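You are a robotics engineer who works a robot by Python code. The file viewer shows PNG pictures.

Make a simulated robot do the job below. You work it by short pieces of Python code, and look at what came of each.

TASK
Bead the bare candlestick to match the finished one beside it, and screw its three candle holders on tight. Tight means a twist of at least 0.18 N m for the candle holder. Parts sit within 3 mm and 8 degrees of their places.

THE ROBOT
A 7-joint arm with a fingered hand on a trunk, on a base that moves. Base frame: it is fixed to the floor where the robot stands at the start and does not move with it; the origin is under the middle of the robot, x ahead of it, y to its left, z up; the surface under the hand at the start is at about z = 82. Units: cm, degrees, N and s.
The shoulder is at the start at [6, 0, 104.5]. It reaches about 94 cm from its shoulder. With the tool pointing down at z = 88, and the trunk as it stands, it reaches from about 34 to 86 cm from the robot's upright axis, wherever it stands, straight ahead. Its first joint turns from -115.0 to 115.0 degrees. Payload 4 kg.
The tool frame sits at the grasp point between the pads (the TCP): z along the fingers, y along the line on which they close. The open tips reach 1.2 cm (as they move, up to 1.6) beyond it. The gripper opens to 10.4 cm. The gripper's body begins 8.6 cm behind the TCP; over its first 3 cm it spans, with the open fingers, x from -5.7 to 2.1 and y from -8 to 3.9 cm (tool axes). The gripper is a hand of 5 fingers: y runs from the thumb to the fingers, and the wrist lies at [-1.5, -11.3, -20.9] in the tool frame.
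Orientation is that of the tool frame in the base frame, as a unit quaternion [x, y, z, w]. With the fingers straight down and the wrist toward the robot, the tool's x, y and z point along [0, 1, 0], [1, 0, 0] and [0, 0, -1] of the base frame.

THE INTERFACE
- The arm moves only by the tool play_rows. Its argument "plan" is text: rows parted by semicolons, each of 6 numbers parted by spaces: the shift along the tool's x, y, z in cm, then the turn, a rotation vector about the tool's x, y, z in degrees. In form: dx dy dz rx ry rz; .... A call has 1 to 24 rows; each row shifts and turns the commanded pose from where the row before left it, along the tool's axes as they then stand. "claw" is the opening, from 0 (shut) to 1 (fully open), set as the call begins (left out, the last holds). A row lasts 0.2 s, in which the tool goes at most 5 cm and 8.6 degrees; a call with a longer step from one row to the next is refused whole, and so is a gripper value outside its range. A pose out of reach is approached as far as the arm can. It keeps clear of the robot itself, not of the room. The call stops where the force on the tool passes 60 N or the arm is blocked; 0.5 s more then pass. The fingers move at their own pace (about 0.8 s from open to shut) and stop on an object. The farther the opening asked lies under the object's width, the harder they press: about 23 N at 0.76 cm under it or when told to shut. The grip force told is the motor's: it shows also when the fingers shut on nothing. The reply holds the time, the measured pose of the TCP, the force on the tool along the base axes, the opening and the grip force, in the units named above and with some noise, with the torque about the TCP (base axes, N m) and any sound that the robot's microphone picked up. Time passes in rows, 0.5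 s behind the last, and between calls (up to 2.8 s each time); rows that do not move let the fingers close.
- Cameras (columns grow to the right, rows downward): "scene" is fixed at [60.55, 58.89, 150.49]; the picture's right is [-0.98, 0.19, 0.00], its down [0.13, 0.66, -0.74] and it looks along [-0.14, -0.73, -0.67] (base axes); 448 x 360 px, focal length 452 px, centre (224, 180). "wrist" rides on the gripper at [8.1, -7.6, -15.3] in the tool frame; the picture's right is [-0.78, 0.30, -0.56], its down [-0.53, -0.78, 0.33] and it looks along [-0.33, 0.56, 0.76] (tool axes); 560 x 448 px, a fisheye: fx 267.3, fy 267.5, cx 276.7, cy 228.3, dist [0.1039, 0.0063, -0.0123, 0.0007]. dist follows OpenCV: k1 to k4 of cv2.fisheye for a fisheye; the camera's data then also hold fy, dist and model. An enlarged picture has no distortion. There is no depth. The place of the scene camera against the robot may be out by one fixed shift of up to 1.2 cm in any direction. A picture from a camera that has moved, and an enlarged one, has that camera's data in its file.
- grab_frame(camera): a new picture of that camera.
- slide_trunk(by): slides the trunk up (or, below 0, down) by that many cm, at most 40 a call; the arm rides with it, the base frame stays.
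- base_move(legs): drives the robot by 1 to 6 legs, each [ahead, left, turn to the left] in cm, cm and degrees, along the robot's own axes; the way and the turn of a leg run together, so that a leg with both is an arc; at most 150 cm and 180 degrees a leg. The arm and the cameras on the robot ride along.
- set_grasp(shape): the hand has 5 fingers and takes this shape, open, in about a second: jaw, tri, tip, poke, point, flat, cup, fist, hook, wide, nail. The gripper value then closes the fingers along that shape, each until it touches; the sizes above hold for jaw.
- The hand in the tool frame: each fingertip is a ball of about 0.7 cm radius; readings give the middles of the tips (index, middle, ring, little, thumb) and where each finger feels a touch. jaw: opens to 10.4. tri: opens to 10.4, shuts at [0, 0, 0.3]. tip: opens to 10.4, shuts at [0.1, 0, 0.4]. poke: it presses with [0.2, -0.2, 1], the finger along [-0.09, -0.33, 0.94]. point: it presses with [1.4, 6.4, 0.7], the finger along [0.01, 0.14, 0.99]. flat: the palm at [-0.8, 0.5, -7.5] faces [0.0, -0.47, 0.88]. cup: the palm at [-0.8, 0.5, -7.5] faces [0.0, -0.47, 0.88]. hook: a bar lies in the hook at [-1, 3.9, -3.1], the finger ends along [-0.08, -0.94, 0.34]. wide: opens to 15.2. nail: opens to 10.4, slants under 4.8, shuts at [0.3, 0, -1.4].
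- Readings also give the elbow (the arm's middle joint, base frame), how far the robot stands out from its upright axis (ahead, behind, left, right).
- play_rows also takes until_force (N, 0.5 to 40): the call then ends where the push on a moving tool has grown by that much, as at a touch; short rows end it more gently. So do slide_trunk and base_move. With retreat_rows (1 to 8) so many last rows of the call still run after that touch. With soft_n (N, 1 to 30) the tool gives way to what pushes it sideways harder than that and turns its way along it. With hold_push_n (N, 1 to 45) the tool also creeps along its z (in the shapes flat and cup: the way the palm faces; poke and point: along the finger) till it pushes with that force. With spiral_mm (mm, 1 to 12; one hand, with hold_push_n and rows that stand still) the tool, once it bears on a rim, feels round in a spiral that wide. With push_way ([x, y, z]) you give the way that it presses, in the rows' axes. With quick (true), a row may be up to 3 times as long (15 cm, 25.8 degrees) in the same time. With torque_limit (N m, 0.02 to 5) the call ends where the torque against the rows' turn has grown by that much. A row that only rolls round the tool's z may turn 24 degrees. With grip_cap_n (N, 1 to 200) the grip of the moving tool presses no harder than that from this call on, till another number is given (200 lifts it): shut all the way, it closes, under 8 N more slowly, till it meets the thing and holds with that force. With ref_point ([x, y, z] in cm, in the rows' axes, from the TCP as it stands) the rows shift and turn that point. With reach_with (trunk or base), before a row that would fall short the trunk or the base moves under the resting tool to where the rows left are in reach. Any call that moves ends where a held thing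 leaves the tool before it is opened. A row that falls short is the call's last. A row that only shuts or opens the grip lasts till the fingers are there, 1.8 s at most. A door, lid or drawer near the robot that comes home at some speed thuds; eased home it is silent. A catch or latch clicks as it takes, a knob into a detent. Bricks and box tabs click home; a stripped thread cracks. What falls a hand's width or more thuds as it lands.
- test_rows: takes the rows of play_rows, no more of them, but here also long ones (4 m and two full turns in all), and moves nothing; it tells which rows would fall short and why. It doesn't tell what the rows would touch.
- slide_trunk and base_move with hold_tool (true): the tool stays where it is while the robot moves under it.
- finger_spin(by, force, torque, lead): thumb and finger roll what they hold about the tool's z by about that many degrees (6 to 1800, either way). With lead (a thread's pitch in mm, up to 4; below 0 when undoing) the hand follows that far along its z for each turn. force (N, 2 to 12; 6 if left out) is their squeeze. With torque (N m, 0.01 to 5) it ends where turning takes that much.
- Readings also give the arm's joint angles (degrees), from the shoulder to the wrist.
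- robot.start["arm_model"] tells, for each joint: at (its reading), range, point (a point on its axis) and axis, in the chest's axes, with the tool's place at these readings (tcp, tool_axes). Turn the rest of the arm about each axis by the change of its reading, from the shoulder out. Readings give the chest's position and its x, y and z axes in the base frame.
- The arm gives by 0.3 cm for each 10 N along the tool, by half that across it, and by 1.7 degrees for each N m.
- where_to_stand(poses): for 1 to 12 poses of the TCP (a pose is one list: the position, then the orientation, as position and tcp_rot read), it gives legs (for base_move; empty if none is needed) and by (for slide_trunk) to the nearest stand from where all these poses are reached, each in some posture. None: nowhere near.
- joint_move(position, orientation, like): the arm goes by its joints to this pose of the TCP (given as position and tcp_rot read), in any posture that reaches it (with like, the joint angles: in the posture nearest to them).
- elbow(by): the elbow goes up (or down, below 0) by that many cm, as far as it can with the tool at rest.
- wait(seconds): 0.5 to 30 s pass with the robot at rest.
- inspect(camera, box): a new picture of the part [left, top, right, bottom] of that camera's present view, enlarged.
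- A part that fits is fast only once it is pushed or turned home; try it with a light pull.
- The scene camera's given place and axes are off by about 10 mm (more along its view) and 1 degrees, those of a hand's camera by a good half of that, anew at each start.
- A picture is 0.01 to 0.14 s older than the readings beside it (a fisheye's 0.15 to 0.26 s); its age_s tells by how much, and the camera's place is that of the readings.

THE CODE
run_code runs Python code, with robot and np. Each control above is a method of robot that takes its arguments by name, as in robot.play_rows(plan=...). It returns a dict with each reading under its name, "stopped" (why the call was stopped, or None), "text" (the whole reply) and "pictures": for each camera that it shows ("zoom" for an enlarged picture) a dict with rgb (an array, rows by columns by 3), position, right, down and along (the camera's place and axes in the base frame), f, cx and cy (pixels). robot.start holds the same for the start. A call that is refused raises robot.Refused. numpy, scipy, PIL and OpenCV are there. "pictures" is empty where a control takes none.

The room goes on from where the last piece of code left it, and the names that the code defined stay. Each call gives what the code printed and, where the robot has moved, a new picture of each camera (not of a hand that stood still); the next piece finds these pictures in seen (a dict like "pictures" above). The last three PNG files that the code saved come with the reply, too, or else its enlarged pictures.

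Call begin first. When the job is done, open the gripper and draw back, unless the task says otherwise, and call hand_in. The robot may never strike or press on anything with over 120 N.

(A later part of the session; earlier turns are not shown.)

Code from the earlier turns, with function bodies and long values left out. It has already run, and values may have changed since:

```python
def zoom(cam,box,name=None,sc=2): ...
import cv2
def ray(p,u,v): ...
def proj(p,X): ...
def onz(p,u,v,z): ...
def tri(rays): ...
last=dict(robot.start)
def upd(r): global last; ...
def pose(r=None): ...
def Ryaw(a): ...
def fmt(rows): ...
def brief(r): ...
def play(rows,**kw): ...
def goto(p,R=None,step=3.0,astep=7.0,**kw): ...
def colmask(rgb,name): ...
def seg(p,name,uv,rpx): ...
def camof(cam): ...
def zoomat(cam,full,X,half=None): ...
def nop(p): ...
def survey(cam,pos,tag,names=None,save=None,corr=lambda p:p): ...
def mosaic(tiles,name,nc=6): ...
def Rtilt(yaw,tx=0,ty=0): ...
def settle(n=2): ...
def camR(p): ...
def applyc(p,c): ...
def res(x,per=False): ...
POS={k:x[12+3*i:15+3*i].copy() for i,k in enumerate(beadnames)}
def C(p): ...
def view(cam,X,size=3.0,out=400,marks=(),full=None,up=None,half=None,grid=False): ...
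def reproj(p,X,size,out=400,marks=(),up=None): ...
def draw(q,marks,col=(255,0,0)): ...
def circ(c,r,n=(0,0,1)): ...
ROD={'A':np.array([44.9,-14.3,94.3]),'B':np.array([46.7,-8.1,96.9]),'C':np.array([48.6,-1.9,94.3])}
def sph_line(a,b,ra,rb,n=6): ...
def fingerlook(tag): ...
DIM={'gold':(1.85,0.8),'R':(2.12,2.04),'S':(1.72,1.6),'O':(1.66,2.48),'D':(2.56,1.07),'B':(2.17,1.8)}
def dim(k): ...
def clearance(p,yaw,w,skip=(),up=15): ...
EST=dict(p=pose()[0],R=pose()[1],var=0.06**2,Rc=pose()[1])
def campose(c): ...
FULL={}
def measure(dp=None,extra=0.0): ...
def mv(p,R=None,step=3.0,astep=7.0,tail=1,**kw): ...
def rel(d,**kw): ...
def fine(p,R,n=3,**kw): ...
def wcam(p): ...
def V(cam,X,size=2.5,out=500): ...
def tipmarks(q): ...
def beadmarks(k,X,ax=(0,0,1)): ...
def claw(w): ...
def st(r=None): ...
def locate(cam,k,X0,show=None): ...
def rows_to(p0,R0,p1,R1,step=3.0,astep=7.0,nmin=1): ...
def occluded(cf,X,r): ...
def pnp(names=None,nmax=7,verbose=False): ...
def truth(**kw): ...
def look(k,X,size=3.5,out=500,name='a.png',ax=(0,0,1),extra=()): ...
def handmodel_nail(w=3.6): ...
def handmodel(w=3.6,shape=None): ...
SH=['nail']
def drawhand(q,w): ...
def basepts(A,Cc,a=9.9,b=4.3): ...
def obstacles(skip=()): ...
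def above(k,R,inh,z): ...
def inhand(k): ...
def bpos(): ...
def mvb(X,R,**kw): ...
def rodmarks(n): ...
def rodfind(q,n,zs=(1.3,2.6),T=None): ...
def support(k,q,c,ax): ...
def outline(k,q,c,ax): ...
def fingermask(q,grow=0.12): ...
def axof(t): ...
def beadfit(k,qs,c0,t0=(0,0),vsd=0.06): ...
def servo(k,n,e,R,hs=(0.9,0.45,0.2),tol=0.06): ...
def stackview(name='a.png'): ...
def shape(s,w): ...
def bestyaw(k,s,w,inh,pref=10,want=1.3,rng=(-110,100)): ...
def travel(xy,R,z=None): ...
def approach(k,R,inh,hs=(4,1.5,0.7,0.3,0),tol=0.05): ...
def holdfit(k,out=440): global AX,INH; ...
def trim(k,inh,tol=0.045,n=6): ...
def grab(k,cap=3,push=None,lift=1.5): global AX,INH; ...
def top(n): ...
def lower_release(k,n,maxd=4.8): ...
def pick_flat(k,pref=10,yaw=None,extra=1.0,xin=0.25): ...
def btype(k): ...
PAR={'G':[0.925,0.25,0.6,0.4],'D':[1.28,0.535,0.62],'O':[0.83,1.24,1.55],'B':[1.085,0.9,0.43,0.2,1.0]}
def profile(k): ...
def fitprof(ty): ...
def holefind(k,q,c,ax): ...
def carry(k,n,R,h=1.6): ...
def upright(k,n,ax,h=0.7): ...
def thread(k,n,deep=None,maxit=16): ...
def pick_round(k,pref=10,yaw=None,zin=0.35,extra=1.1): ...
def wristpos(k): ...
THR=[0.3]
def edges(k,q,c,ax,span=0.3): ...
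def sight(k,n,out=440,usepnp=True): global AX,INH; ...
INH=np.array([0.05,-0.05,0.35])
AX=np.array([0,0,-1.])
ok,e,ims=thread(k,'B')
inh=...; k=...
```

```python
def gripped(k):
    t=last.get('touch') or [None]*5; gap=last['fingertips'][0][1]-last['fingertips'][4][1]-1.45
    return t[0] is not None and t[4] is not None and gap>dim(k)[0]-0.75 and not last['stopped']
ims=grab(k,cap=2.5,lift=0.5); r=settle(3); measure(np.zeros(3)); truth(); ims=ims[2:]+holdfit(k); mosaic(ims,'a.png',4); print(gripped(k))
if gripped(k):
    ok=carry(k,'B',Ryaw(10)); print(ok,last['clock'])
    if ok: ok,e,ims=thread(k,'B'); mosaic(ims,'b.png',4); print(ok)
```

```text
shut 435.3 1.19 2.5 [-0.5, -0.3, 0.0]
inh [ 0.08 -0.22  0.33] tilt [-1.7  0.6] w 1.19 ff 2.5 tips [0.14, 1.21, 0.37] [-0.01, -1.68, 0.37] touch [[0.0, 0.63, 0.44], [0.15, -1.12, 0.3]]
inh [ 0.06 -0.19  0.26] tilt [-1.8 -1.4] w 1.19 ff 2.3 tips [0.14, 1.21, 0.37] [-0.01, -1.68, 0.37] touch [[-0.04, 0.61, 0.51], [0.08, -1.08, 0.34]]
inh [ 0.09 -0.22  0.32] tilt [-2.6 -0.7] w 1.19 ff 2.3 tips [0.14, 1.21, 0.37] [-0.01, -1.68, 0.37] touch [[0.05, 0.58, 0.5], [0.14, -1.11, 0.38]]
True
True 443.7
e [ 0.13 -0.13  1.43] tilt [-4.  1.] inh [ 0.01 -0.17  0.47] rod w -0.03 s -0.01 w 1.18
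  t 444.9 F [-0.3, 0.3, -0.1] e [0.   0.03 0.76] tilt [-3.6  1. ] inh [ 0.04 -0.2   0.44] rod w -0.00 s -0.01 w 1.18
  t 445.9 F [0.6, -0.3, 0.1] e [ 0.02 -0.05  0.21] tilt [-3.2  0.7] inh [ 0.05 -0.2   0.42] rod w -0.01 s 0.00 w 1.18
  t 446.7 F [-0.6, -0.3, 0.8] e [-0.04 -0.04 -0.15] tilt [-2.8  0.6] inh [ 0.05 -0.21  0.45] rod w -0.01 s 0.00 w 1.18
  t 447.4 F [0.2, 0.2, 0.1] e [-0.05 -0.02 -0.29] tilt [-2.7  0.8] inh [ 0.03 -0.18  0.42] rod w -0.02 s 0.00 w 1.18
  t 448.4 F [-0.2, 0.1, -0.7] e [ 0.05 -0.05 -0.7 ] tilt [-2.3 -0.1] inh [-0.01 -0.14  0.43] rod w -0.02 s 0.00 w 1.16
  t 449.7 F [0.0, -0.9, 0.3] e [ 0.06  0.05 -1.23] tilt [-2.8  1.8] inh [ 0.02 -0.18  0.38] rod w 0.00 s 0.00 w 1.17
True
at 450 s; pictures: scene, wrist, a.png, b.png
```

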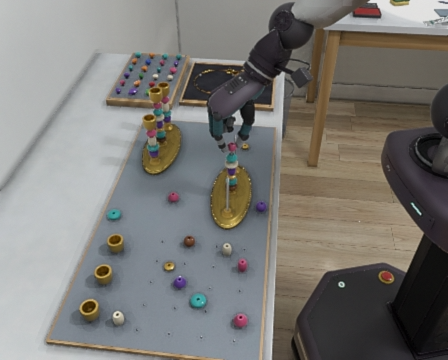

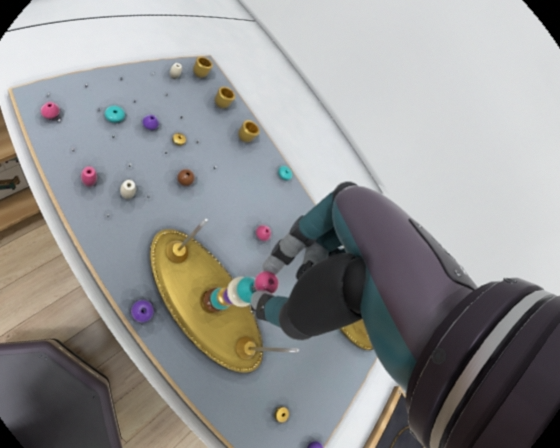

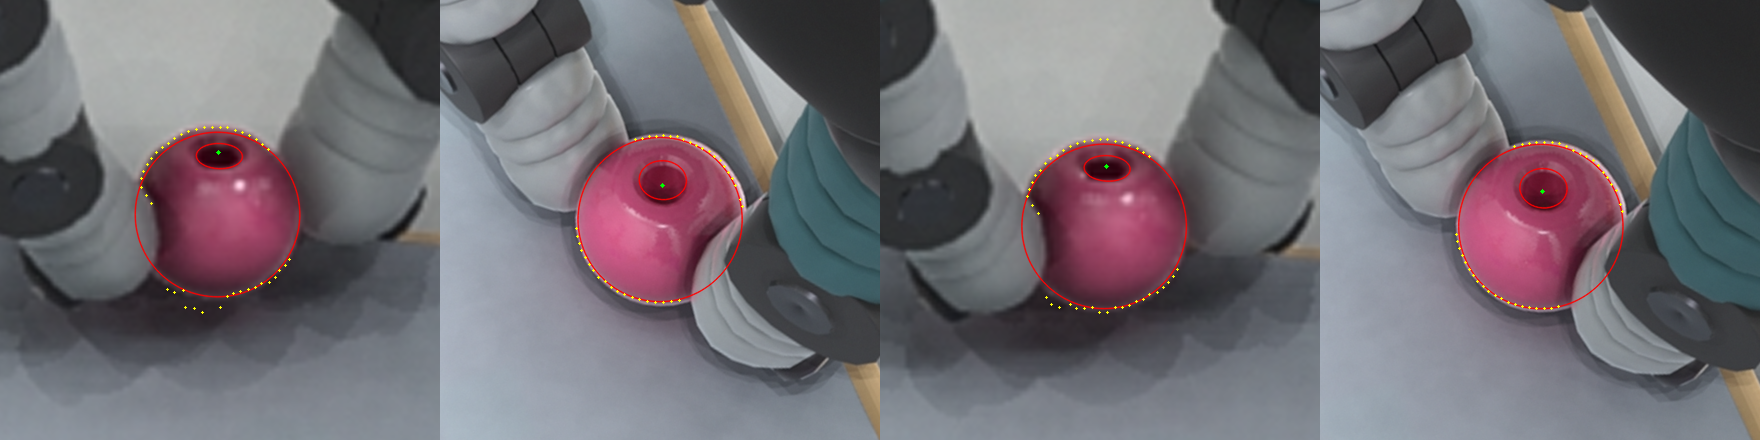

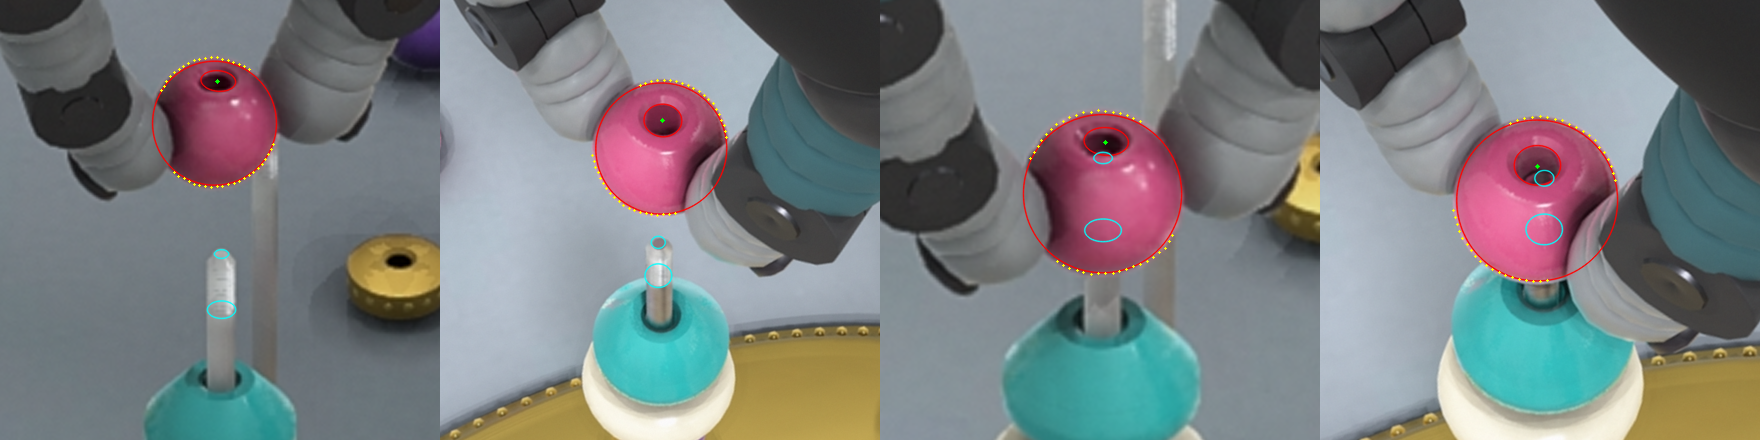

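```python
lower_release(k,'B',maxd=2.8); stackview('a.png')
yy=list(range(-45,61,10)); print('        ',yy)
for n in 'AC':
    for s,ii,ds in(('tip',[0,0,0.35],(0,2.8)),('nail',[0.25,0,-1.1],(0,2.5,4.5))):
        SH[0]=s
        for d in ds: print(n,'%-5s'%s,d,np.array([clearance(ROD[n]-[0,0,d]-Ryaw(y).apply(ii),y,3.3,(n,),up=6) for y in yy]).round(1))
SH[0]='nail'; ys=list(range(-115,101,5))
for kk in ('gold2','gold3'):
    X=locate('scene',kk,POS[kk]); print(kk,None if X is None else X-POS[kk])
    print({y:round(float(clearance(np.array([*POS[kk][:2],82.4])-Ryaw(y).apply([0.25,0,0]),y,2.85,(kk,))),1) for y in ys})
SH[0]=last['shape']
```

```text
low [0.7, -1.2, -0.2] 1.18 [0, 4] released at 95.1, rest 95.0
[]
         [-45, -35, -25, -15, -5, 5, 15, 25, 35, 45, 55]
A tip   0 [3.6 4.1 4.6 4.9 4.4 3.9 3.4 2.9 2.4 1.9 1.5]
A tip   2.8 [3.3 4.  4.5 4.7 4.2 3.6 3.  2.3 1.7 1.2 0.7]
A nail  0 [3.8 4.3 4.7 5.  4.6 4.2 3.5 2.8 2.  1.2 0.5]
A nail  2.5 [ 3.5  4.2  4.7  4.8  4.3  3.7  3.   2.4  1.6  0.8 -0. ]
A nail  4.5 [ 3.2  3.9  4.2  4.   3.7  3.2  2.7  2.1  1.5  0.8 -0. ]
C tip   0 [1.9 2.3 2.5 2.6 2.9 3.4 3.4 2.9 2.3 1.9 1.5]
C tip   2.8 [-0.3  0.1  0.4  0.5  0.9  1.5  2.3  2.4  1.8  1.2  0.8]
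C nail  0 [0.5 0.9 1.2 1.3 1.8 2.3 3.  2.3 1.5 0.8 0.1]
C nail  2.5 [-1.3 -0.8 -0.5 -0.3  0.2  0.9  1.7  1.9  1.1  0.4 -0.2]
C nail  4.5 [-1.6 -0.9 -0.6 -0.6 -0.5  0.1  0.8  1.6  0.9  0.2 -0.4]
gold2 [-0.01  0.01  0.  ]
{-115: 0.9, -110: 0.8, -105: 0.8, -100: 0.9, -95: 1.1, -90: 1.4, -85: 1.7, -80: 1.7, -75: 1.6, -70: 1.4, -65: 1.4, -60: 1.4, -55: 1.3, -50: 1.3, -45: 1.3, -40: 1.5, -35: 1.7, -30: 1.9, -25: 1.9, -20: 2.0, -15: 2.1, -10: 2.2, -5: 2.4, 0: 2.7, 5: 3.0, 10: 3.3, 15: 3.6, 20: 3.4, 25: 3.0, 30: 2.6, 35: 2.3, 40: 1.9, 45: 1.6, 50: 1.3, 55: 1.1, 60: 0.9, 65: 0.8, 70: 0.8, 75: 0.8, 80: 0.9, 85: 1.1, 90: 1.3, 95: 1.6, 100: 1.9}
gold3 [-0.    0.02  0.  ]
{-115: 0.9, -110: 0.7, -105: 0.3, -100: -0.0, -95: -0.4, -90: -0.8, -85: -1.2, -80: -1.5, -75: -1.9, -70: -2.0, -65: -1.6, -60: -1.2, -55: -0.9, -50: -0.5, -45: -0.2, -40: -0.3, -35: -0.2, -30: -0.1, -25: 0.0, -20: 0.2, -15: 0.1, -10: -0.1, -5: -0.3, 0: -0.4, 5: -0.4, 10: -0.4, 15: -0.2, 20: -0.1, 25: 0.1, 30: 0.2, 35: 0.1, 40: 0.1, 45: 0.0, 50: 0.1, 55: 0.2, 60: 0.5, 65: 0.7, 70: 1.0, 75: 0.7, 80: 0.4, 85: 0.1, 90: -0.2, 95: -0.5, 100: -0.8}
at 455 s; pictures: scene, wrist, a.png
```

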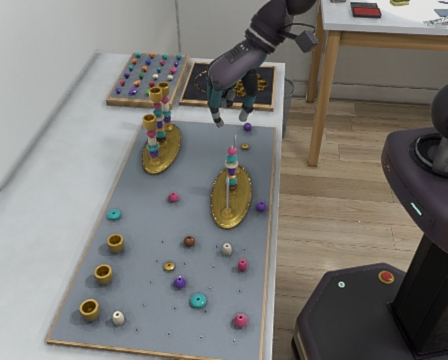

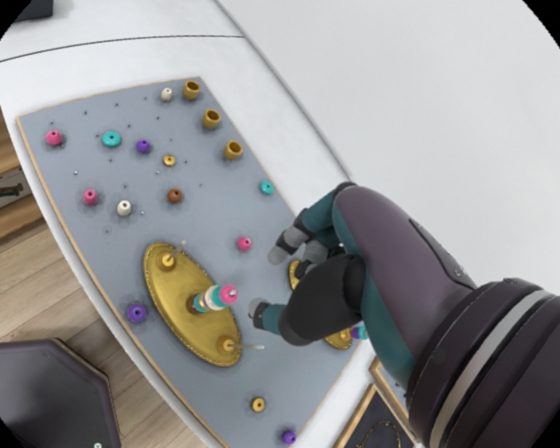

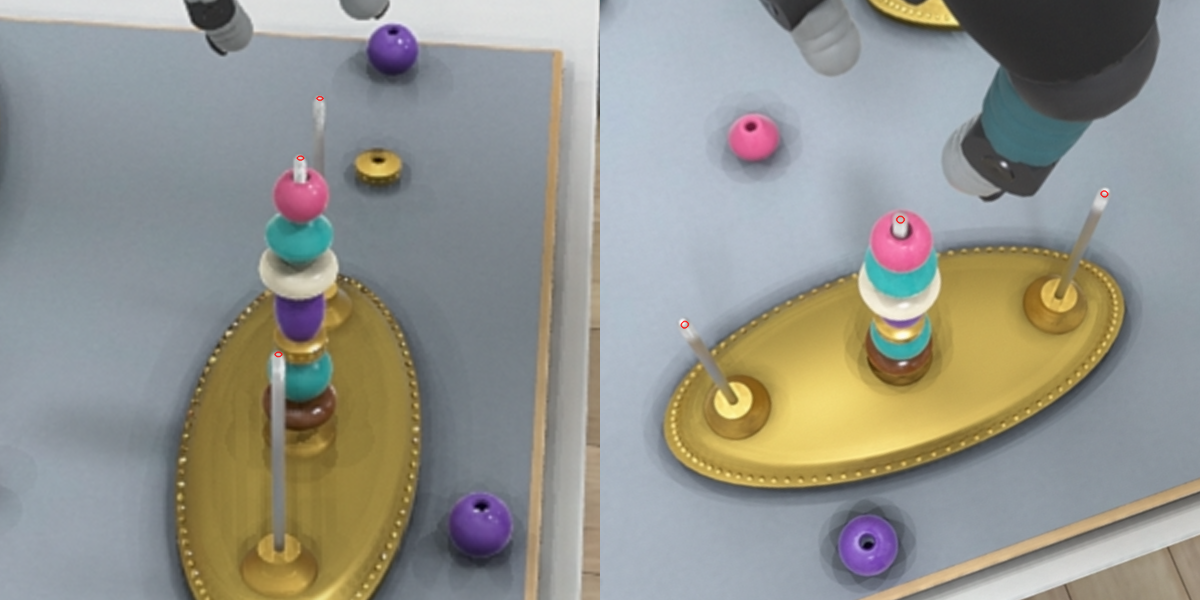

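```python
k='gold2'; inh=pick_flat(k,yaw=10,xin=0.27)
if inh is not None:
    ims=grab(k,cap=4,push=3,lift=0.8); mosaic(ims,'a.png',4); print(gripped(k))
    if gripped(k):
        ok=carry(k,'A',Ryaw(10)); print(ok,last['clock'])
        if ok: ok,e,ims=thread(k,'A'); mosaic(ims,'b.png',4); print(ok)
```

```text
5 [ 0.32 -0.24  4.86] | 2.4 [-0.11 -0.02  2.59] | 1.2 [0.03 0.02 1.06] | 0.55 [-0.05 -0.05  0.68] | STOP stopped in row 7: the force on the tool changed by as much as was asked; the commanded pose now lies on the row's line, as far along as the tool got
down [-0.01  0.02 -0.07] [[0.62, 1.73, -0.59], None, None, None, None]
shut 473.5 1.35 4.7 [-1.8, -0.7, 2.6]
inh [ 0.23 -0.01 -1.23] tilt [-2.1  2.8] w 1.35 ff 4.7 tips [0.34, 1.32, -1.42] [0.29, -1.51, -1.47] touch [[0.33, 1.0, -1.17], [0.31, -1.02, -1.4]]
inh [ 0.26 -0.01 -0.92] tilt [-11.4   2.4] w 1.16 ff 4.2 tips [0.44, 1.16, -1.41] [0.29, -1.51, -1.47] touch [[0.29, 0.64, -1.12], [0.41, -1.01, -0.88]]
True
True 480.5
e [0.03 0.12 1.77] tilt [-13.   -2.4] inh [ 0.33 -0.1  -0.9 ] rod w -0.02 s -0.00 w 1.17
  t 482.0 F [0.0, -0.1, 0.2] e [ 0.04 -0.15  0.68] tilt [2.1 0.4] inh [ 0.33 -0.07 -0.95] rod w 0.01 s 0.00 w 1.02
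  t 483.0 F [0.4, 1.0, -0.3] e [-0.01 -0.03  0.06] tilt [3.  1.3] inh [ 0.32 -0.05 -0.93] rod w 0.00 s 0.00 w 1.02
  t 483.7 F [-0.9, 0.5, 0.1] e [-0.11 -0.02 -0.04] tilt [3.3 1.7] inh [ 0.32 -0.06 -0.99] rod w -0.01 s 0.00 w 1.02
  t 484.4 F [-0.1, -0.1, 0.4] e [-0.1  -0.01 -0.14] tilt [0.7 1.1] inh [ 0.31 -0.08 -0.95] rod w 0.00 s 0.00 w 1.02
  t 484.9 F [0.4, -0.4, -0.3] e [ 0.03 -0.02 -0.14] tilt [-0.2  1. ] inh [ 0.29 -0.08 -0.98] rod w 0.00 s 0.00 w 1.02
  t 485.8 F [-2.0, -0.8, 1.0] e [ 0.05  0.08 -0.18] tilt [-3.4  5.6] inh [ 0.35 -0.15 -1.  ] rod w 0.01 s 0.00 w 1.03
  t 486.6 F [-0.2, -1.8, 0.8] e [ 0.05 -0.03 -0.62] tilt [-4.9  7.6] inh [ 0.27 -0.12 -0.93] rod w 0.01 s 0.00 w 1.02
  t 487.8 F [-0.9, -1.2, 0.7] e [ 0.06 -0.05 -1.16] tilt [-5.2  6.2] inh [ 0.27 -0.14 -0.93] rod w 0.01 s 0.00 w 1.02
True
at 488 s; pictures: scene, wrist, a.png, b.png
```

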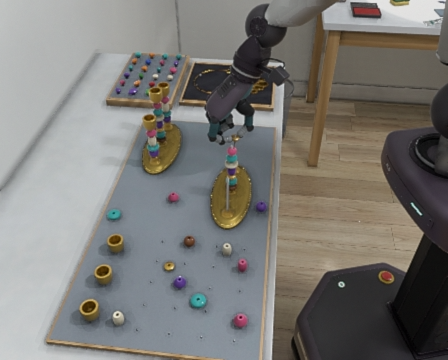

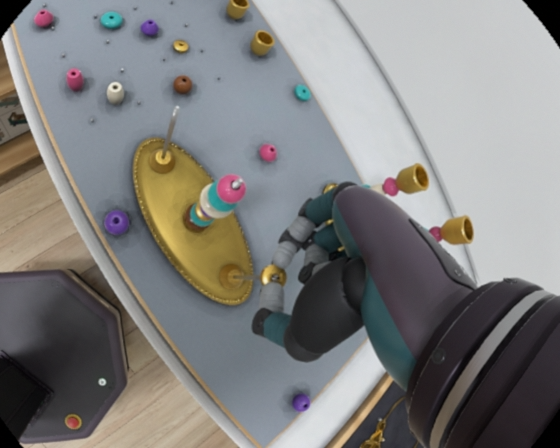

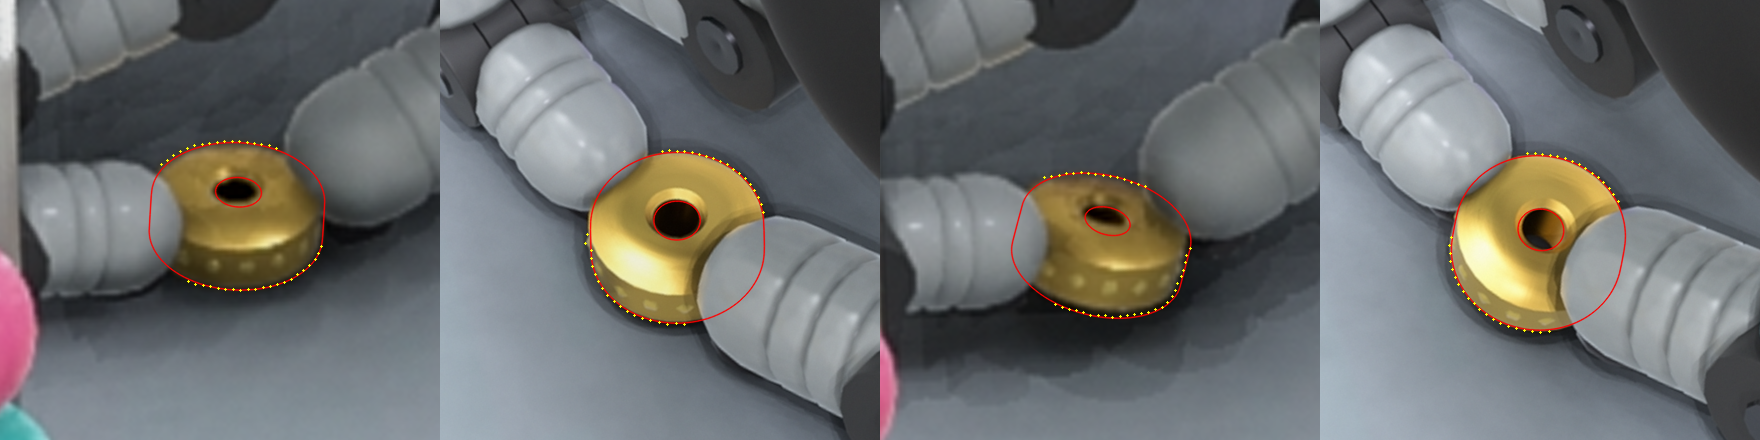

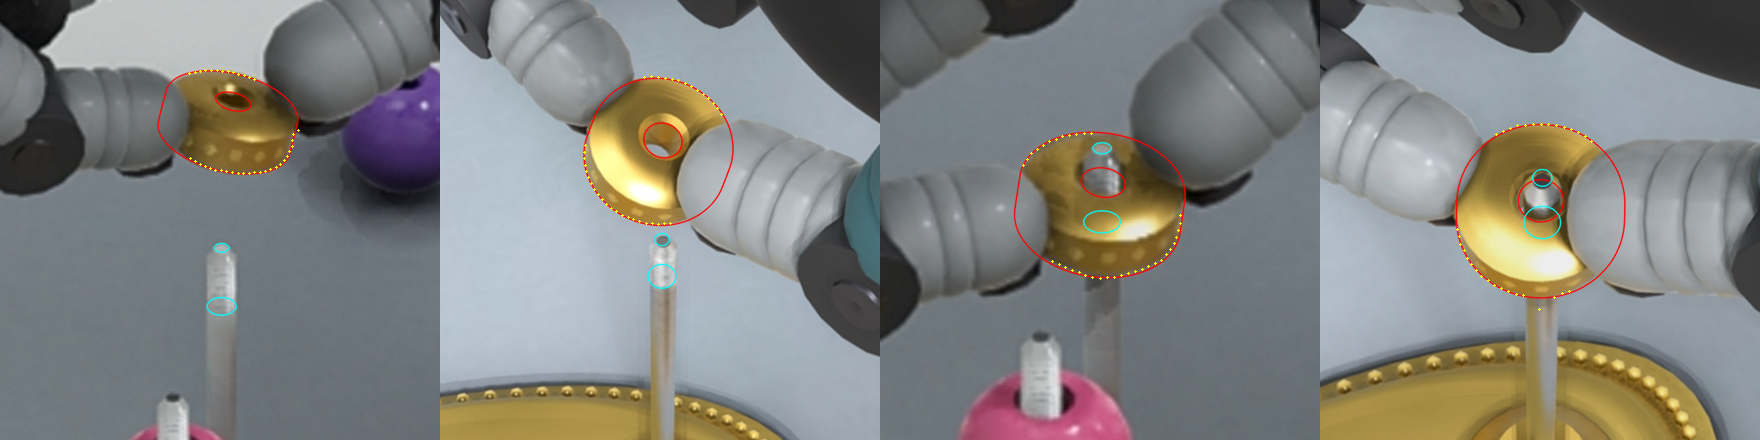

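```python
def do_round(k,n,yaw=None,ryaw=10,zin=0.35,cap=2.5,extra=1.1,pref=10):
    global inh
    inh=pick_round(k,zin=zin,yaw=yaw,extra=extra,pref=pref)
    if inh is None: look(k,POS[k],4,440,'b.png'); return False
    ims=grab(k,cap=cap,lift=0.5); r=settle(2); measure(np.zeros(3)); out=ims[2:]; print(gripped(k)); ok=False
    if gripped(k):
        ok=carry(k,n,Ryaw(ryaw)); print(ok,last['clock'])
        if ok: ok,e,ims=thread(k,n); out+=ims; print(ok)
    mosaic([cv2.resize(i,(330,330),interpolation=cv2.INTER_AREA) for i in out],'b.png',6); return ok
lower_release(k,'A',maxd=4.5); stackview('a.png')
k='purpR1'; ok=do_round(k,'A')
```

```text
low [0.2, -0.8, 0.0] 1.02 [0, 4] low [1.5, -1.2, 0.5] 1.07 [0, 4] low [-0.9, -2.9, 0.5] 1.08 [0, 4] released at 89.7, rest 85.5
[]
purpR1 tip yaw 10 clear 11.5
4 [ 0.09 -0.12  4.14] | 1.8 [-0.16  0.02  1.7 ] | 0.7 [ 0.01 -0.1   0.76] | 0.25 [0.04 0.02 0.32] | [-0.03  0.01  0.11] | [-0.02  0.04 -0.05] | 
shut 514.2 1.64 2.5 [-0.3, 0.3, 1.1]
inh [ 0.02 -0.03  0.22] tilt [2.7 0.3] w 1.64 ff 2.5 tips [-0.03, 1.58, 0.36] [-0.06, -1.79, 0.27] touch [[0.02, 1.01, 0.44], [0.02, -1.11, 0.3]]
inh [-0.03  0.03  0.34] tilt [-0.9 -0.4] w 1.64 ff 2.9 tips [-0.03, 1.58, 0.36] [-0.06, -1.79, 0.27] touch [[0.0, 0.97, 0.39], [0.0, -1.1, 0.29]]
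True
True 522.0
e [ 0.11 -0.    1.71] tilt [-0.4  1.3] inh [ 0.02 -0.06  0.32] rod w -0.02 s -0.00 w 1.64
  t 523.3 F [0.1, 0.7, -1.3] e [ 0.06 -0.03  0.59] tilt [-0.5  1.2] inh [ 0.03 -0.08  0.26] rod w 0.00 s 0.00 w 1.64
  t 524.3 F [-0.4, -0.2, -0.4] e [-0.03 -0.04  0.1 ] tilt [-0.   1.2] inh [ 0.03 -0.07  0.24] rod w -0.01 s 0.00 w 1.64
  t 525.1 F [0.2, 0.1, -0.6] e [ 0.   -0.06 -0.26] tilt [-0.5  1.5] inh [ 0.03 -0.07  0.34] rod w -0.01 s 0.00 w 1.64
  t 526.1 F [-0.1, -0.7, -0.5] e [ 0.04 -0.01 -0.49] tilt [0.7 2.7] inh [ 0.01 -0.1   0.28] rod w -0.01 s 0.00 w 1.65
  t 527.2 F [0.4, -0.8, -0.2] e [ 0.02  0.01 -0.9 ] tilt [-0.3  1.4] inh [ 0.03 -0.1   0.29] rod w 0.01 s 0.00 w 1.65
  t 528.5 F [-0.6, -0.6, 0.2] e [-0.06 -0.02 -1.55] tilt [0.3 1.3] inh [ 0.03 -0.11  0.29] rod w -0.01 s 0.00 w 1.65
True
at 529 s; pictures: scene, wrist, a.png, b.png
```

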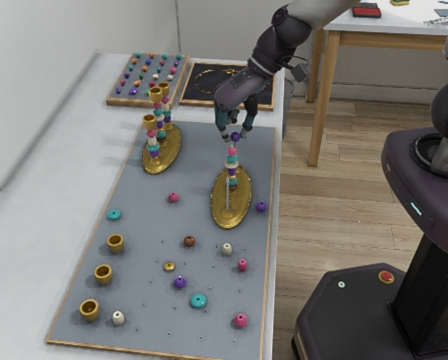

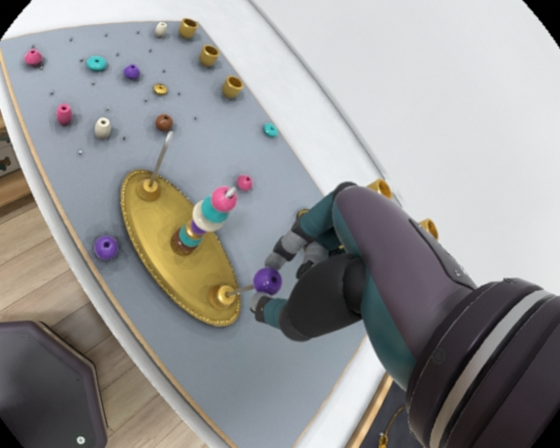

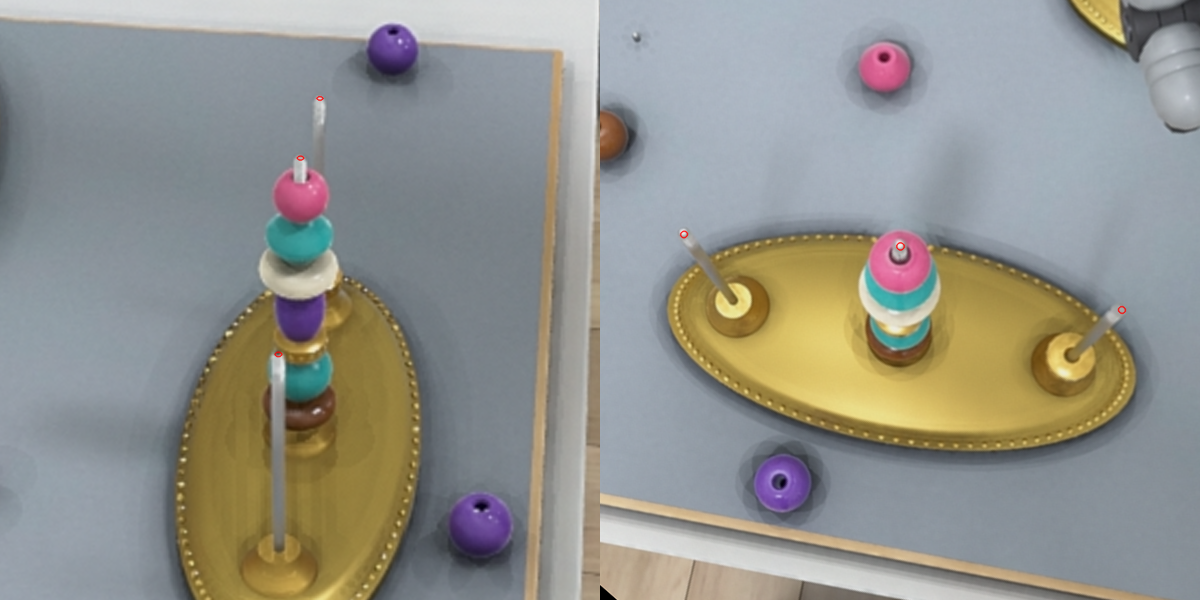

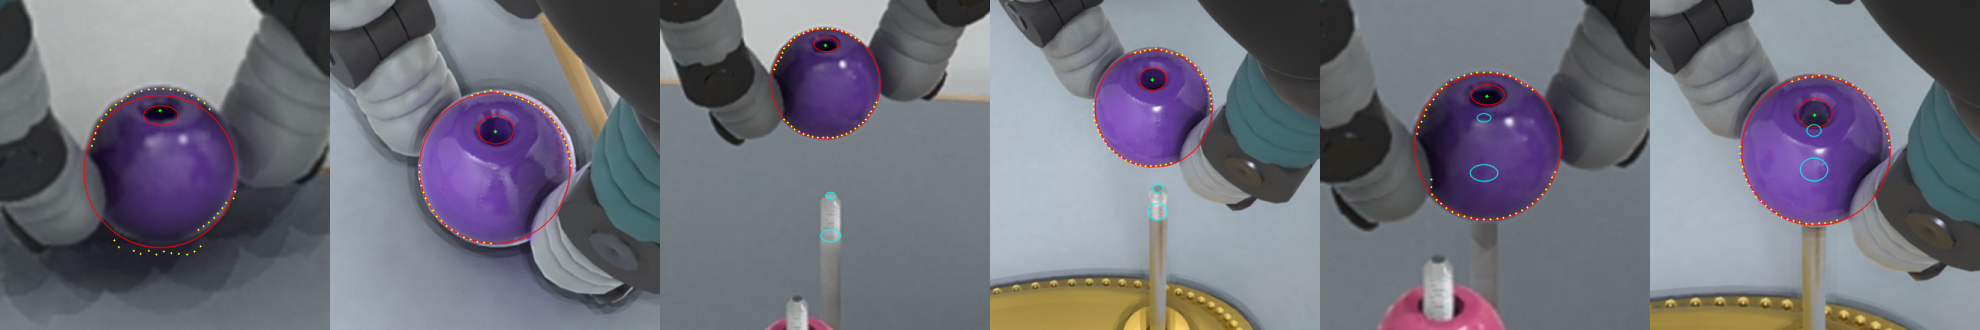

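```python
def do_flat(k,n,yaw=None,ryaw=10,cap=5,xin=0.24,pref=10):
    global inh
    inh=pick_flat(k,yaw=yaw,xin=xin,pref=pref)
    if inh is None: look(k,POS[k],4,440,'b.png'); return False
    ims=grab(k,cap=cap,push=3,lift=0.8); out=ims[2:]; print(gripped(k)); ok=False
    if gripped(k):
        ok=carry(k,n,Ryaw(ryaw)); print(ok,last['clock'])
        if ok: ok,e,ims=thread(k,n); out+=ims; print(ok)
    mosaic([cv2.resize(i,(330,330),interpolation=cv2.INTER_AREA) for i in out],'b.png',6); return ok
lower_release(k,'A',maxd=2.8)
k='tealD1'; print(locate('scene',k,POS[k])-POS[k]); SH[0]='nail'; print(clearance(np.array([*POS[k][:2],82.4]),-105,3.6,(k,))); SH[0]='tip'
stackview('a.png')
mv([58,-5,103],Ryaw(-40))
ok=do_flat(k,'A',yaw=-105)
```

```text
low [-1.2, -1.0, 0.2] 1.66 [0, 4] low [-1.2, -1.5, -0.3] 1.79 [0, 4] released at 91.3, rest 86.9
[]
[-0.  0.  0.]
1.9183031241976325
5 [0.05 0.02 5.29] | 2.4 [-0.07  0.15  2.26] | 1.2 [ 0.04 -0.03  1.28] | 0.55 [ 0.08 -0.06  0.51] | [0.01 0.04 0.39] | STOP stopped in row 6: the force on the tool changed by as much as was asked; the commanded pose now lies on the row's line, as far along as the tool got
down [ 0.02  0.03 -0.05] [[0.51, 2.02, -0.66], None, None, None, None]
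shut 558.6 1.96 4.3 [-0.2, 0.3, 2.8]
inh [ 0.29 -0.14 -1.2 ] tilt [-1.8 -6. ] w 1.96 ff 4.3 tips [0.28, 1.72, -1.43] [0.26, -1.73, -1.48] touch [[0.31, 1.23, -1.1], [0.21, -1.27, -1.37]]
inh [ 0.25 -0.08 -1.18] tilt [-0.9 -3.3] w 1.86 ff 5.3 tips [0.27, 1.74, -1.33] [0.26, -1.73, -1.48] touch [[0.26, 1.22, -1.18], [0.21, -1.28, -1.31]]
True
True 568.5
e [-0.05 -0.11  1.66] tilt [-7.4  0.2] inh [ 0.24 -0.09 -1.1 ] rod w 0.00 s -0.01 w 1.87
  t 570.5 F [0.9, -0.1, -0.3] e [0.1  0.03 0.6 ] tilt [1.9 2.1] inh [ 0.22  0.02 -1.09] rod w 0.01 s 0.00 w 1.91
  t 571.3 F [-0.2, 0.7, -0.4] e [0.14 0.1  0.16] tilt [2.1 1.9] inh [ 0.18  0.05 -1.05] rod w 0.01 s 0.00 w 1.91
  t 572.3 F [0.9, 0.1, -0.1] e [-0.02  0.01  0.25] tilt [2.5 2.2] inh [ 0.25 -0.01 -1.17] rod w 0.00 s 0.00 w 1.91
  t 573.1 F [-0.1, -0.5, 0.4] e [-0.    0.   -0.04] tilt [2. 2.] inh [ 0.25  0.   -1.08] rod w 0.01 s 0.00 w 1.91
  t 573.9 F [-0.4, 0.4, 0.6] e [ 0.   -0.01 -0.33] tilt [2.1 1.9] inh [ 0.19  0.05 -1.08] rod w -0.00 s 0.00 w 1.91
  t 575.2 F [0.8, 1.8, -0.2] e [-0.05 -0.02 -0.76] tilt [0.1 0.1] inh [ 0.22 -0.05 -1.13] rod w 0.01 s 0.00 w 1.93
  t 576.5 F [1.2, 1.6, -0.4] e [-0.06 -0.01 -1.32] tilt [-1.1 -1.9] inh [ 0.23 -0.07 -1.07] rod w 0.01 s 0.00 w 1.93
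True
at 576 s; pictures: scene, wrist, a.png, b.png
```

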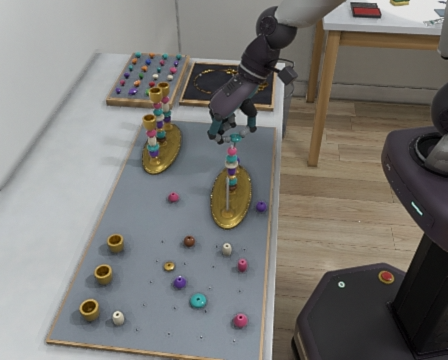

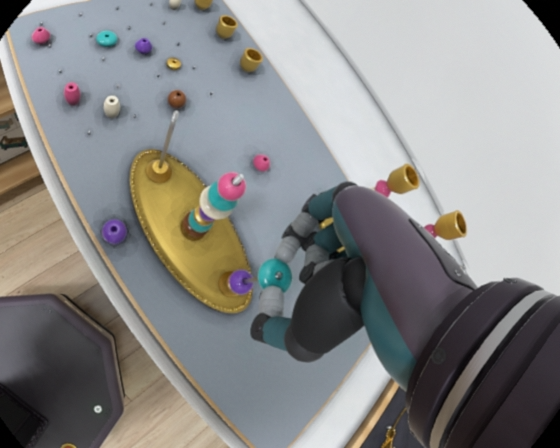

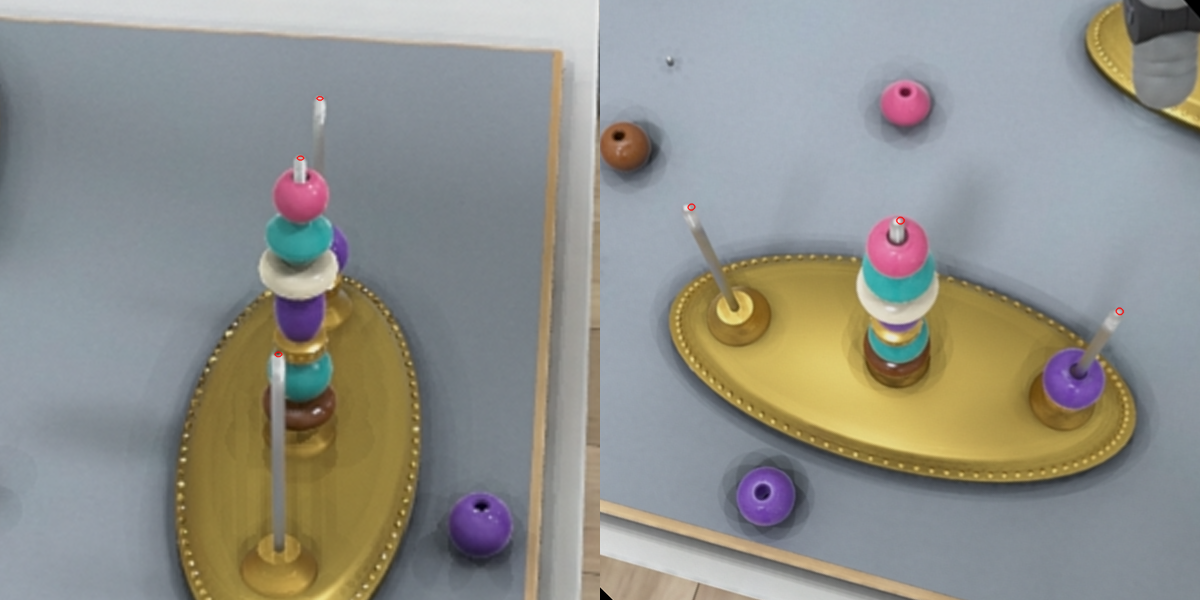

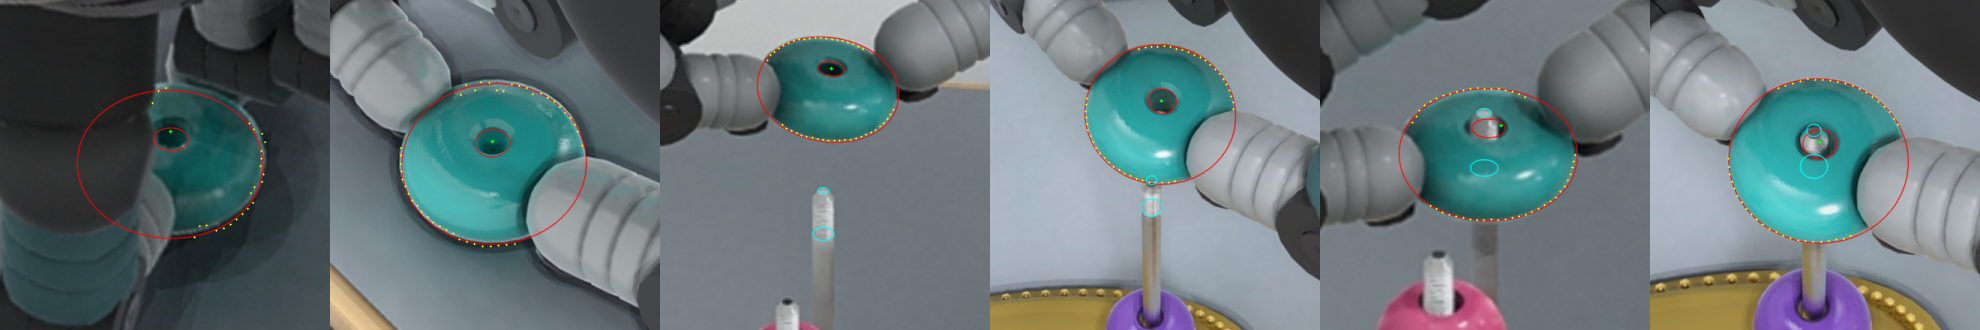

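```python
lower_release(k,'A',maxd=4.0)
k='creamO1'; print(locate('scene',k,POS[k])-POS[k]); ok=do_round(k,'A',cap=3,pref=20)
```

```text
low [-1.1, -0.9, 0.0] 1.89 [0, 4] low [-2.6, -1.7, 1.5] 1.89 [0, 4] low [0.1, -0.2, -0.1] 1.89 [0, 4] released at 90.2, rest 88.5
[]
[0. 0. 0.]
creamO1 tip yaw 65 clear 1.4
4 [ 0.18 -0.07  4.14] | 1.8 [-0.02  0.08  1.72] | 0.7 [-0.08  0.    0.78] | 0.25 [ 0.09 -0.03  0.26] | [ 0.11 -0.04  0.05] | [0.08 0.04 0.01] | [-0.06  0.03 -0.06] | [-0.12  0.01 -0.1 ] | [-0.06  0.03  0.07] | [ 0.02 -0.02  0.1 ] | [0.09 0.01 0.  ] | 
shut 606.6 1.22 3.0 [0.2, 0.2, 0.4]
inh [ 0.2 -0.2  0.1] tilt [-1.7  0.7] w 1.22 ff 3.0 tips [0.05, 1.2, 0.36] [0.01, -1.6, 0.37] touch [[0.08, 0.65, 0.5], [0.1, -0.92, 0.27]]
inh [ 0.07 -0.09  0.36] tilt [-0.4  1.3] w 1.17 ff 2.8 tips [0.05, 1.2, 0.36] [0.01, -1.6, 0.37] touch [[-0.05, 0.67, 0.5], [0.1, -0.87, 0.3]]
True
True 615.2
e [ 0.02 -0.13  1.49] tilt [-0.9  0.2] inh [ 0.06 -0.1   0.48] rod w -0.04 s -0.01 w 1.17
  t 616.5 F [-0.3, -0.3, 0.0] e [ 0.03 -0.05  0.49] tilt [-1.3  0.2] inh [ 0.06 -0.11  0.48] rod w 0.01 s -0.01 w 1.17
  t 617.4 F [0.6, 0.3, -0.3] e [0.06 0.07 0.21] tilt [-1.3 -0. ] inh [ 0.07 -0.11  0.46] rod w 0.01 s 0.00 w 1.17
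  t 618.2 F [-0.7, 0.5, -0.5] e [ 0.03 -0.02 -0.09] tilt [-1.3  0.3] inh [ 0.06 -0.1   0.44] rod w -0.01 s 0.00 w 1.17
  t 619.0 F [0.4, -0.5, -0.6] e [-0.01 -0.05 -0.19] tilt [-1.  -0.2] inh [ 0.07 -0.11  0.42] rod w -0.01 s 0.00 w 1.17
  t 619.9 F [0.3, -1.2, 0.1] e [ 0.01  0.02 -0.56] tilt [-1.1  0.1] inh [ 0.04 -0.07  0.41] rod w -0.01 s 0.00 w 1.17
  t 621.3 F [0.2, 0.1, 0.2] e [-0.02 -0.02 -1.14] tilt [-1.4 -0. ] inh [ 0.07 -0.1   0.4 ] rod w -0.01 s 0.00 w 1.17
  t 622.9 F [0.9, 0.5, 0.5] e [-0.01 -0.   -1.76] tilt [-0.6 -0.4] inh [ 0.05 -0.06  0.38] rod w -0.02 s 0.00 w 1.18
True
at 623 s; pictures: scene, wrist, b.png
```

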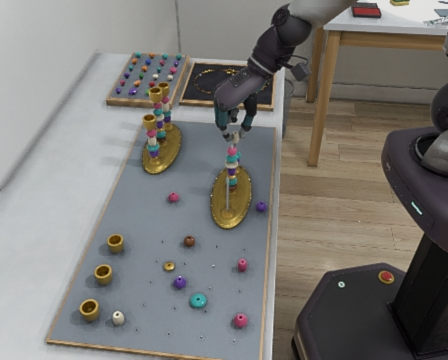

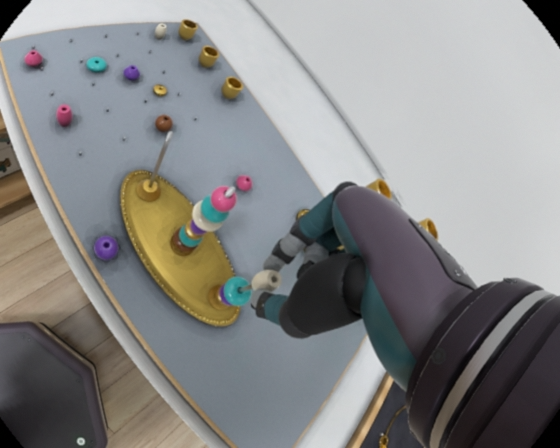

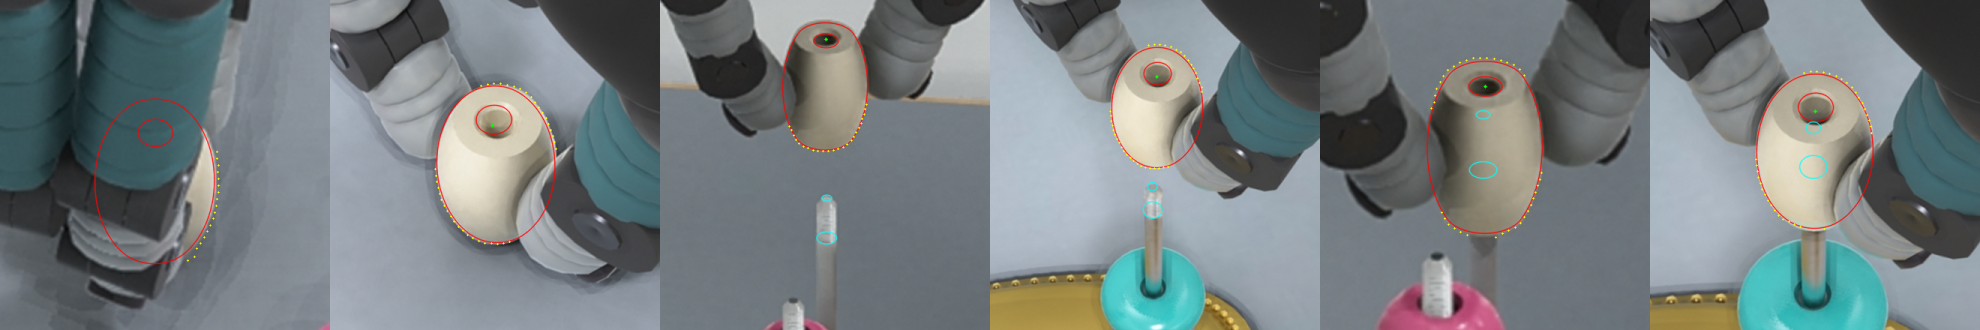

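```python
lower_release(k,'A',maxd=2.8)
k='pinkB1'; print(locate('scene',k,POS[k])-POS[k]); ok=do_round(k,'A',cap=2.5,zin=0.35,extra=1.0)
```

```text
low [0.2, -1.1, 0.7] 1.18 [0, 4] low [-0.5, -0.7, 0.0] 1.18 [0, 4] released at 91.3, rest 90.2
[]
[0.02 0.01 0.  ]
pinkB1 tip yaw 10 clear 3.2
4 [-0.01 -0.26  4.25] | 1.8 [0.06 0.04 1.75] | 0.7 [-0.08  0.04  0.66] | 0.25 [-0.02 -0.03  0.3 ] | [-0.02 -0.01  0.11] | [-0.02  0.01 -0.01] | 
shut 644.0 1.44 2.2 [1.1, 0.0, 1.8]
inh [ 0.03 -0.06  0.36] tilt [-2.2 -2.1] w 1.44 ff 2.2 tips [0.04, 1.47, 0.34] [0.07, -1.81, 0.38] touch [[0.15, 1.22, 0.58], [0.06, -1.2, 0.24]]
inh [-0.03 -0.02  0.41] tilt [-1.5  0. ] w 1.32 ff 2.6 tips [-0.04, 1.48, 0.54] [0.07, -1.81, 0.38] touch [[0.01, 1.03, 0.54], [0.01, -1.2, 0.31]]
True
True 652.5
e [ 0.09 -0.05  1.62] tilt [-0.8 -0.2] inh [-0.05 -0.03  0.38] rod w -0.04 s -0.01 w 1.31
  t 653.8 F [-0.3, -0.6, 0.2] e [-0.13  0.09  0.7 ] tilt [-0.6 -0.3] inh [ 0.02 -0.12  0.25] rod w -0.01 s -0.00 w 1.31
  t 655.0 F [-0.2, 0.8, -0.5] e [-0.04 -0.16 -0.07] tilt [0.  0.2] inh [-0.06 -0.04  0.4 ] rod w -0.11 s 0.00 w 1.31
  t 655.8 F [-0.1, 0.6, 0.3] e [ 0.01 -0.04 -0.16] tilt [-0.1  0. ] inh [-0.08 -0.01  0.42] rod w -0.11 s 0.00 w 1.31
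  t 657.1 F [-1.0, -0.2, 0.5] e [ 0.03  0.01 -0.18] tilt [0.5 2.9] inh [-0.02 -0.11  0.26] rod w -0.01 s 0.00 w 1.32
  t 657.9 F [-1.1, -0.5, -0.8] e [-0.   -0.03 -0.42] tilt [0.4 4.3] inh [-0.02 -0.14  0.34] rod w -0.01 s 0.00 w 1.31
  t 658.9 F [-1.8, -1.3, 0.8] e [ 0.02 -0.06 -0.78] tilt [-0.5  6. ] inh [-0.08 -0.15  0.3 ] rod w -0.02 s 0.00 w 1.31
  t 660.4 F [-1.3, 0.4, -0.2] e [ 0.01 -0.01 -1.43] tilt [0.3 2.2] inh [-0.06 -0.17  0.28] rod w 0.00 s 0.00 w 1.31
True
at 660 s; pictures: scene, wrist, b.png
```

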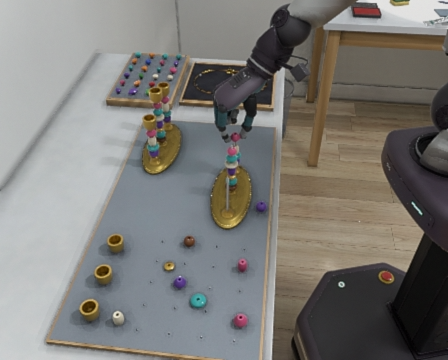

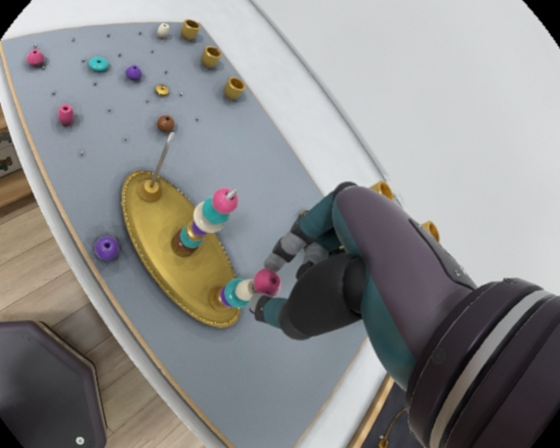

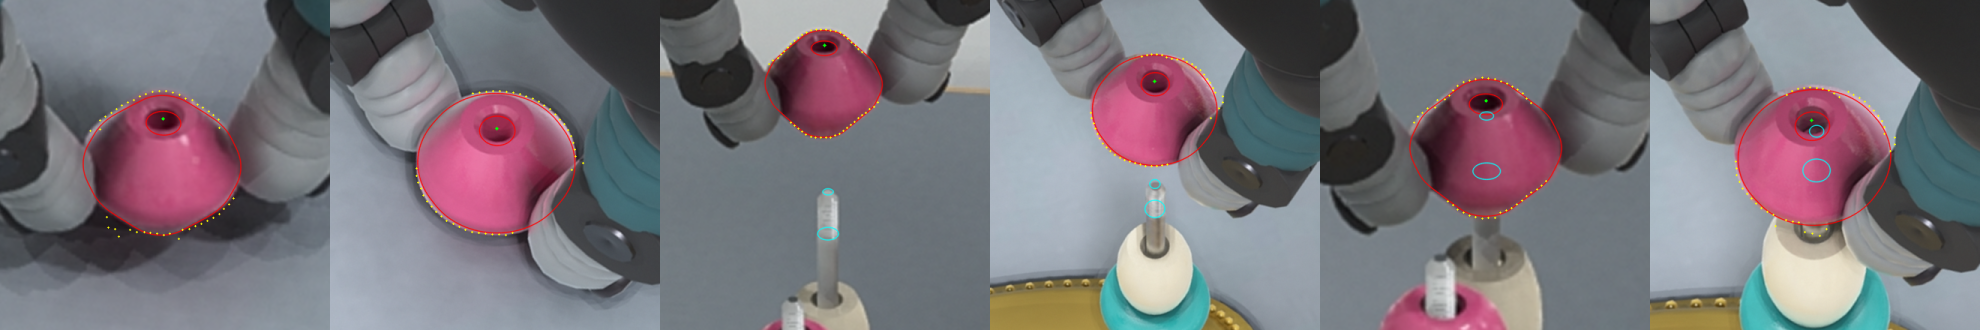

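```python
_rf=rodfind
def rodfind(q,n,zs=(1.3,2.6),T=None):
    o,rt=_rf(q,n,zs,T); return (o if abs(o)<0.07 or q['position'][2]>140 else 0.0),rt
lower_release(k,'A',maxd=2.8); stackview('a.png')
k='gold3'; inh=pick_flat(k,yaw=70,xin=0.27)
if inh is not None:
    ims=grab(k,cap=4,push=3,lift=0.8); print(gripped(k)); mosaic(ims[2:],'b.png')
    if gripped(k):
        ok=carry(k,'C',Ryaw(20)); print(ok); e,ax,ims=sight(k,'C',out=520); mosaic(ims,'c.png')
```

```text
low [0.5, -0.7, 0.7] 1.31 [0, 4] released at 92.4, rest 92.2
[]
5 [-0.03 -0.07  4.99] | 2.4 [-0.01  0.06  2.67] | 1.2 [-0.02 -0.06  1.23] | 0.55 [0.06 0.   0.55] | STOP stopped in row 7: the force on the tool changed by as much as was asked; the commanded pose now lies on the row's line, as far along as the tool got
down [ 0.07 -0.03 -0.03] [[0.59, 1.79, -0.65], None, None, None, None]
shut 684.8 1.37 3.6 [-0.3, 0.3, 2.1]
inh [ 0.36 -0.07 -1.27] tilt [-3.   1.9] w 1.37 ff 3.6 tips [0.28, 1.38, -1.36] [0.29, -1.43, -1.49] touch [[0.28, 1.12, -1.22], [0.42, -0.93, -1.39]]
inh [ 0.39 -0.13 -1.05] tilt [-5.8 -7.3] w 1.14 ff 3.8 tips [0.35, 1.18, -1.31] [0.24, -1.52, -1.53] touch [[0.17, 0.69, -1.17], [0.34, -0.96, -0.71]]
True
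True
e [ 0.08 -0.09  1.54] tilt [-9.4 -9.5] inh [ 0.31 -0.04 -0.82] rod w -0.01 s 0.00 w 1.07
at 693 s; pictures: scene, wrist, a.png, b.png, c.png
```

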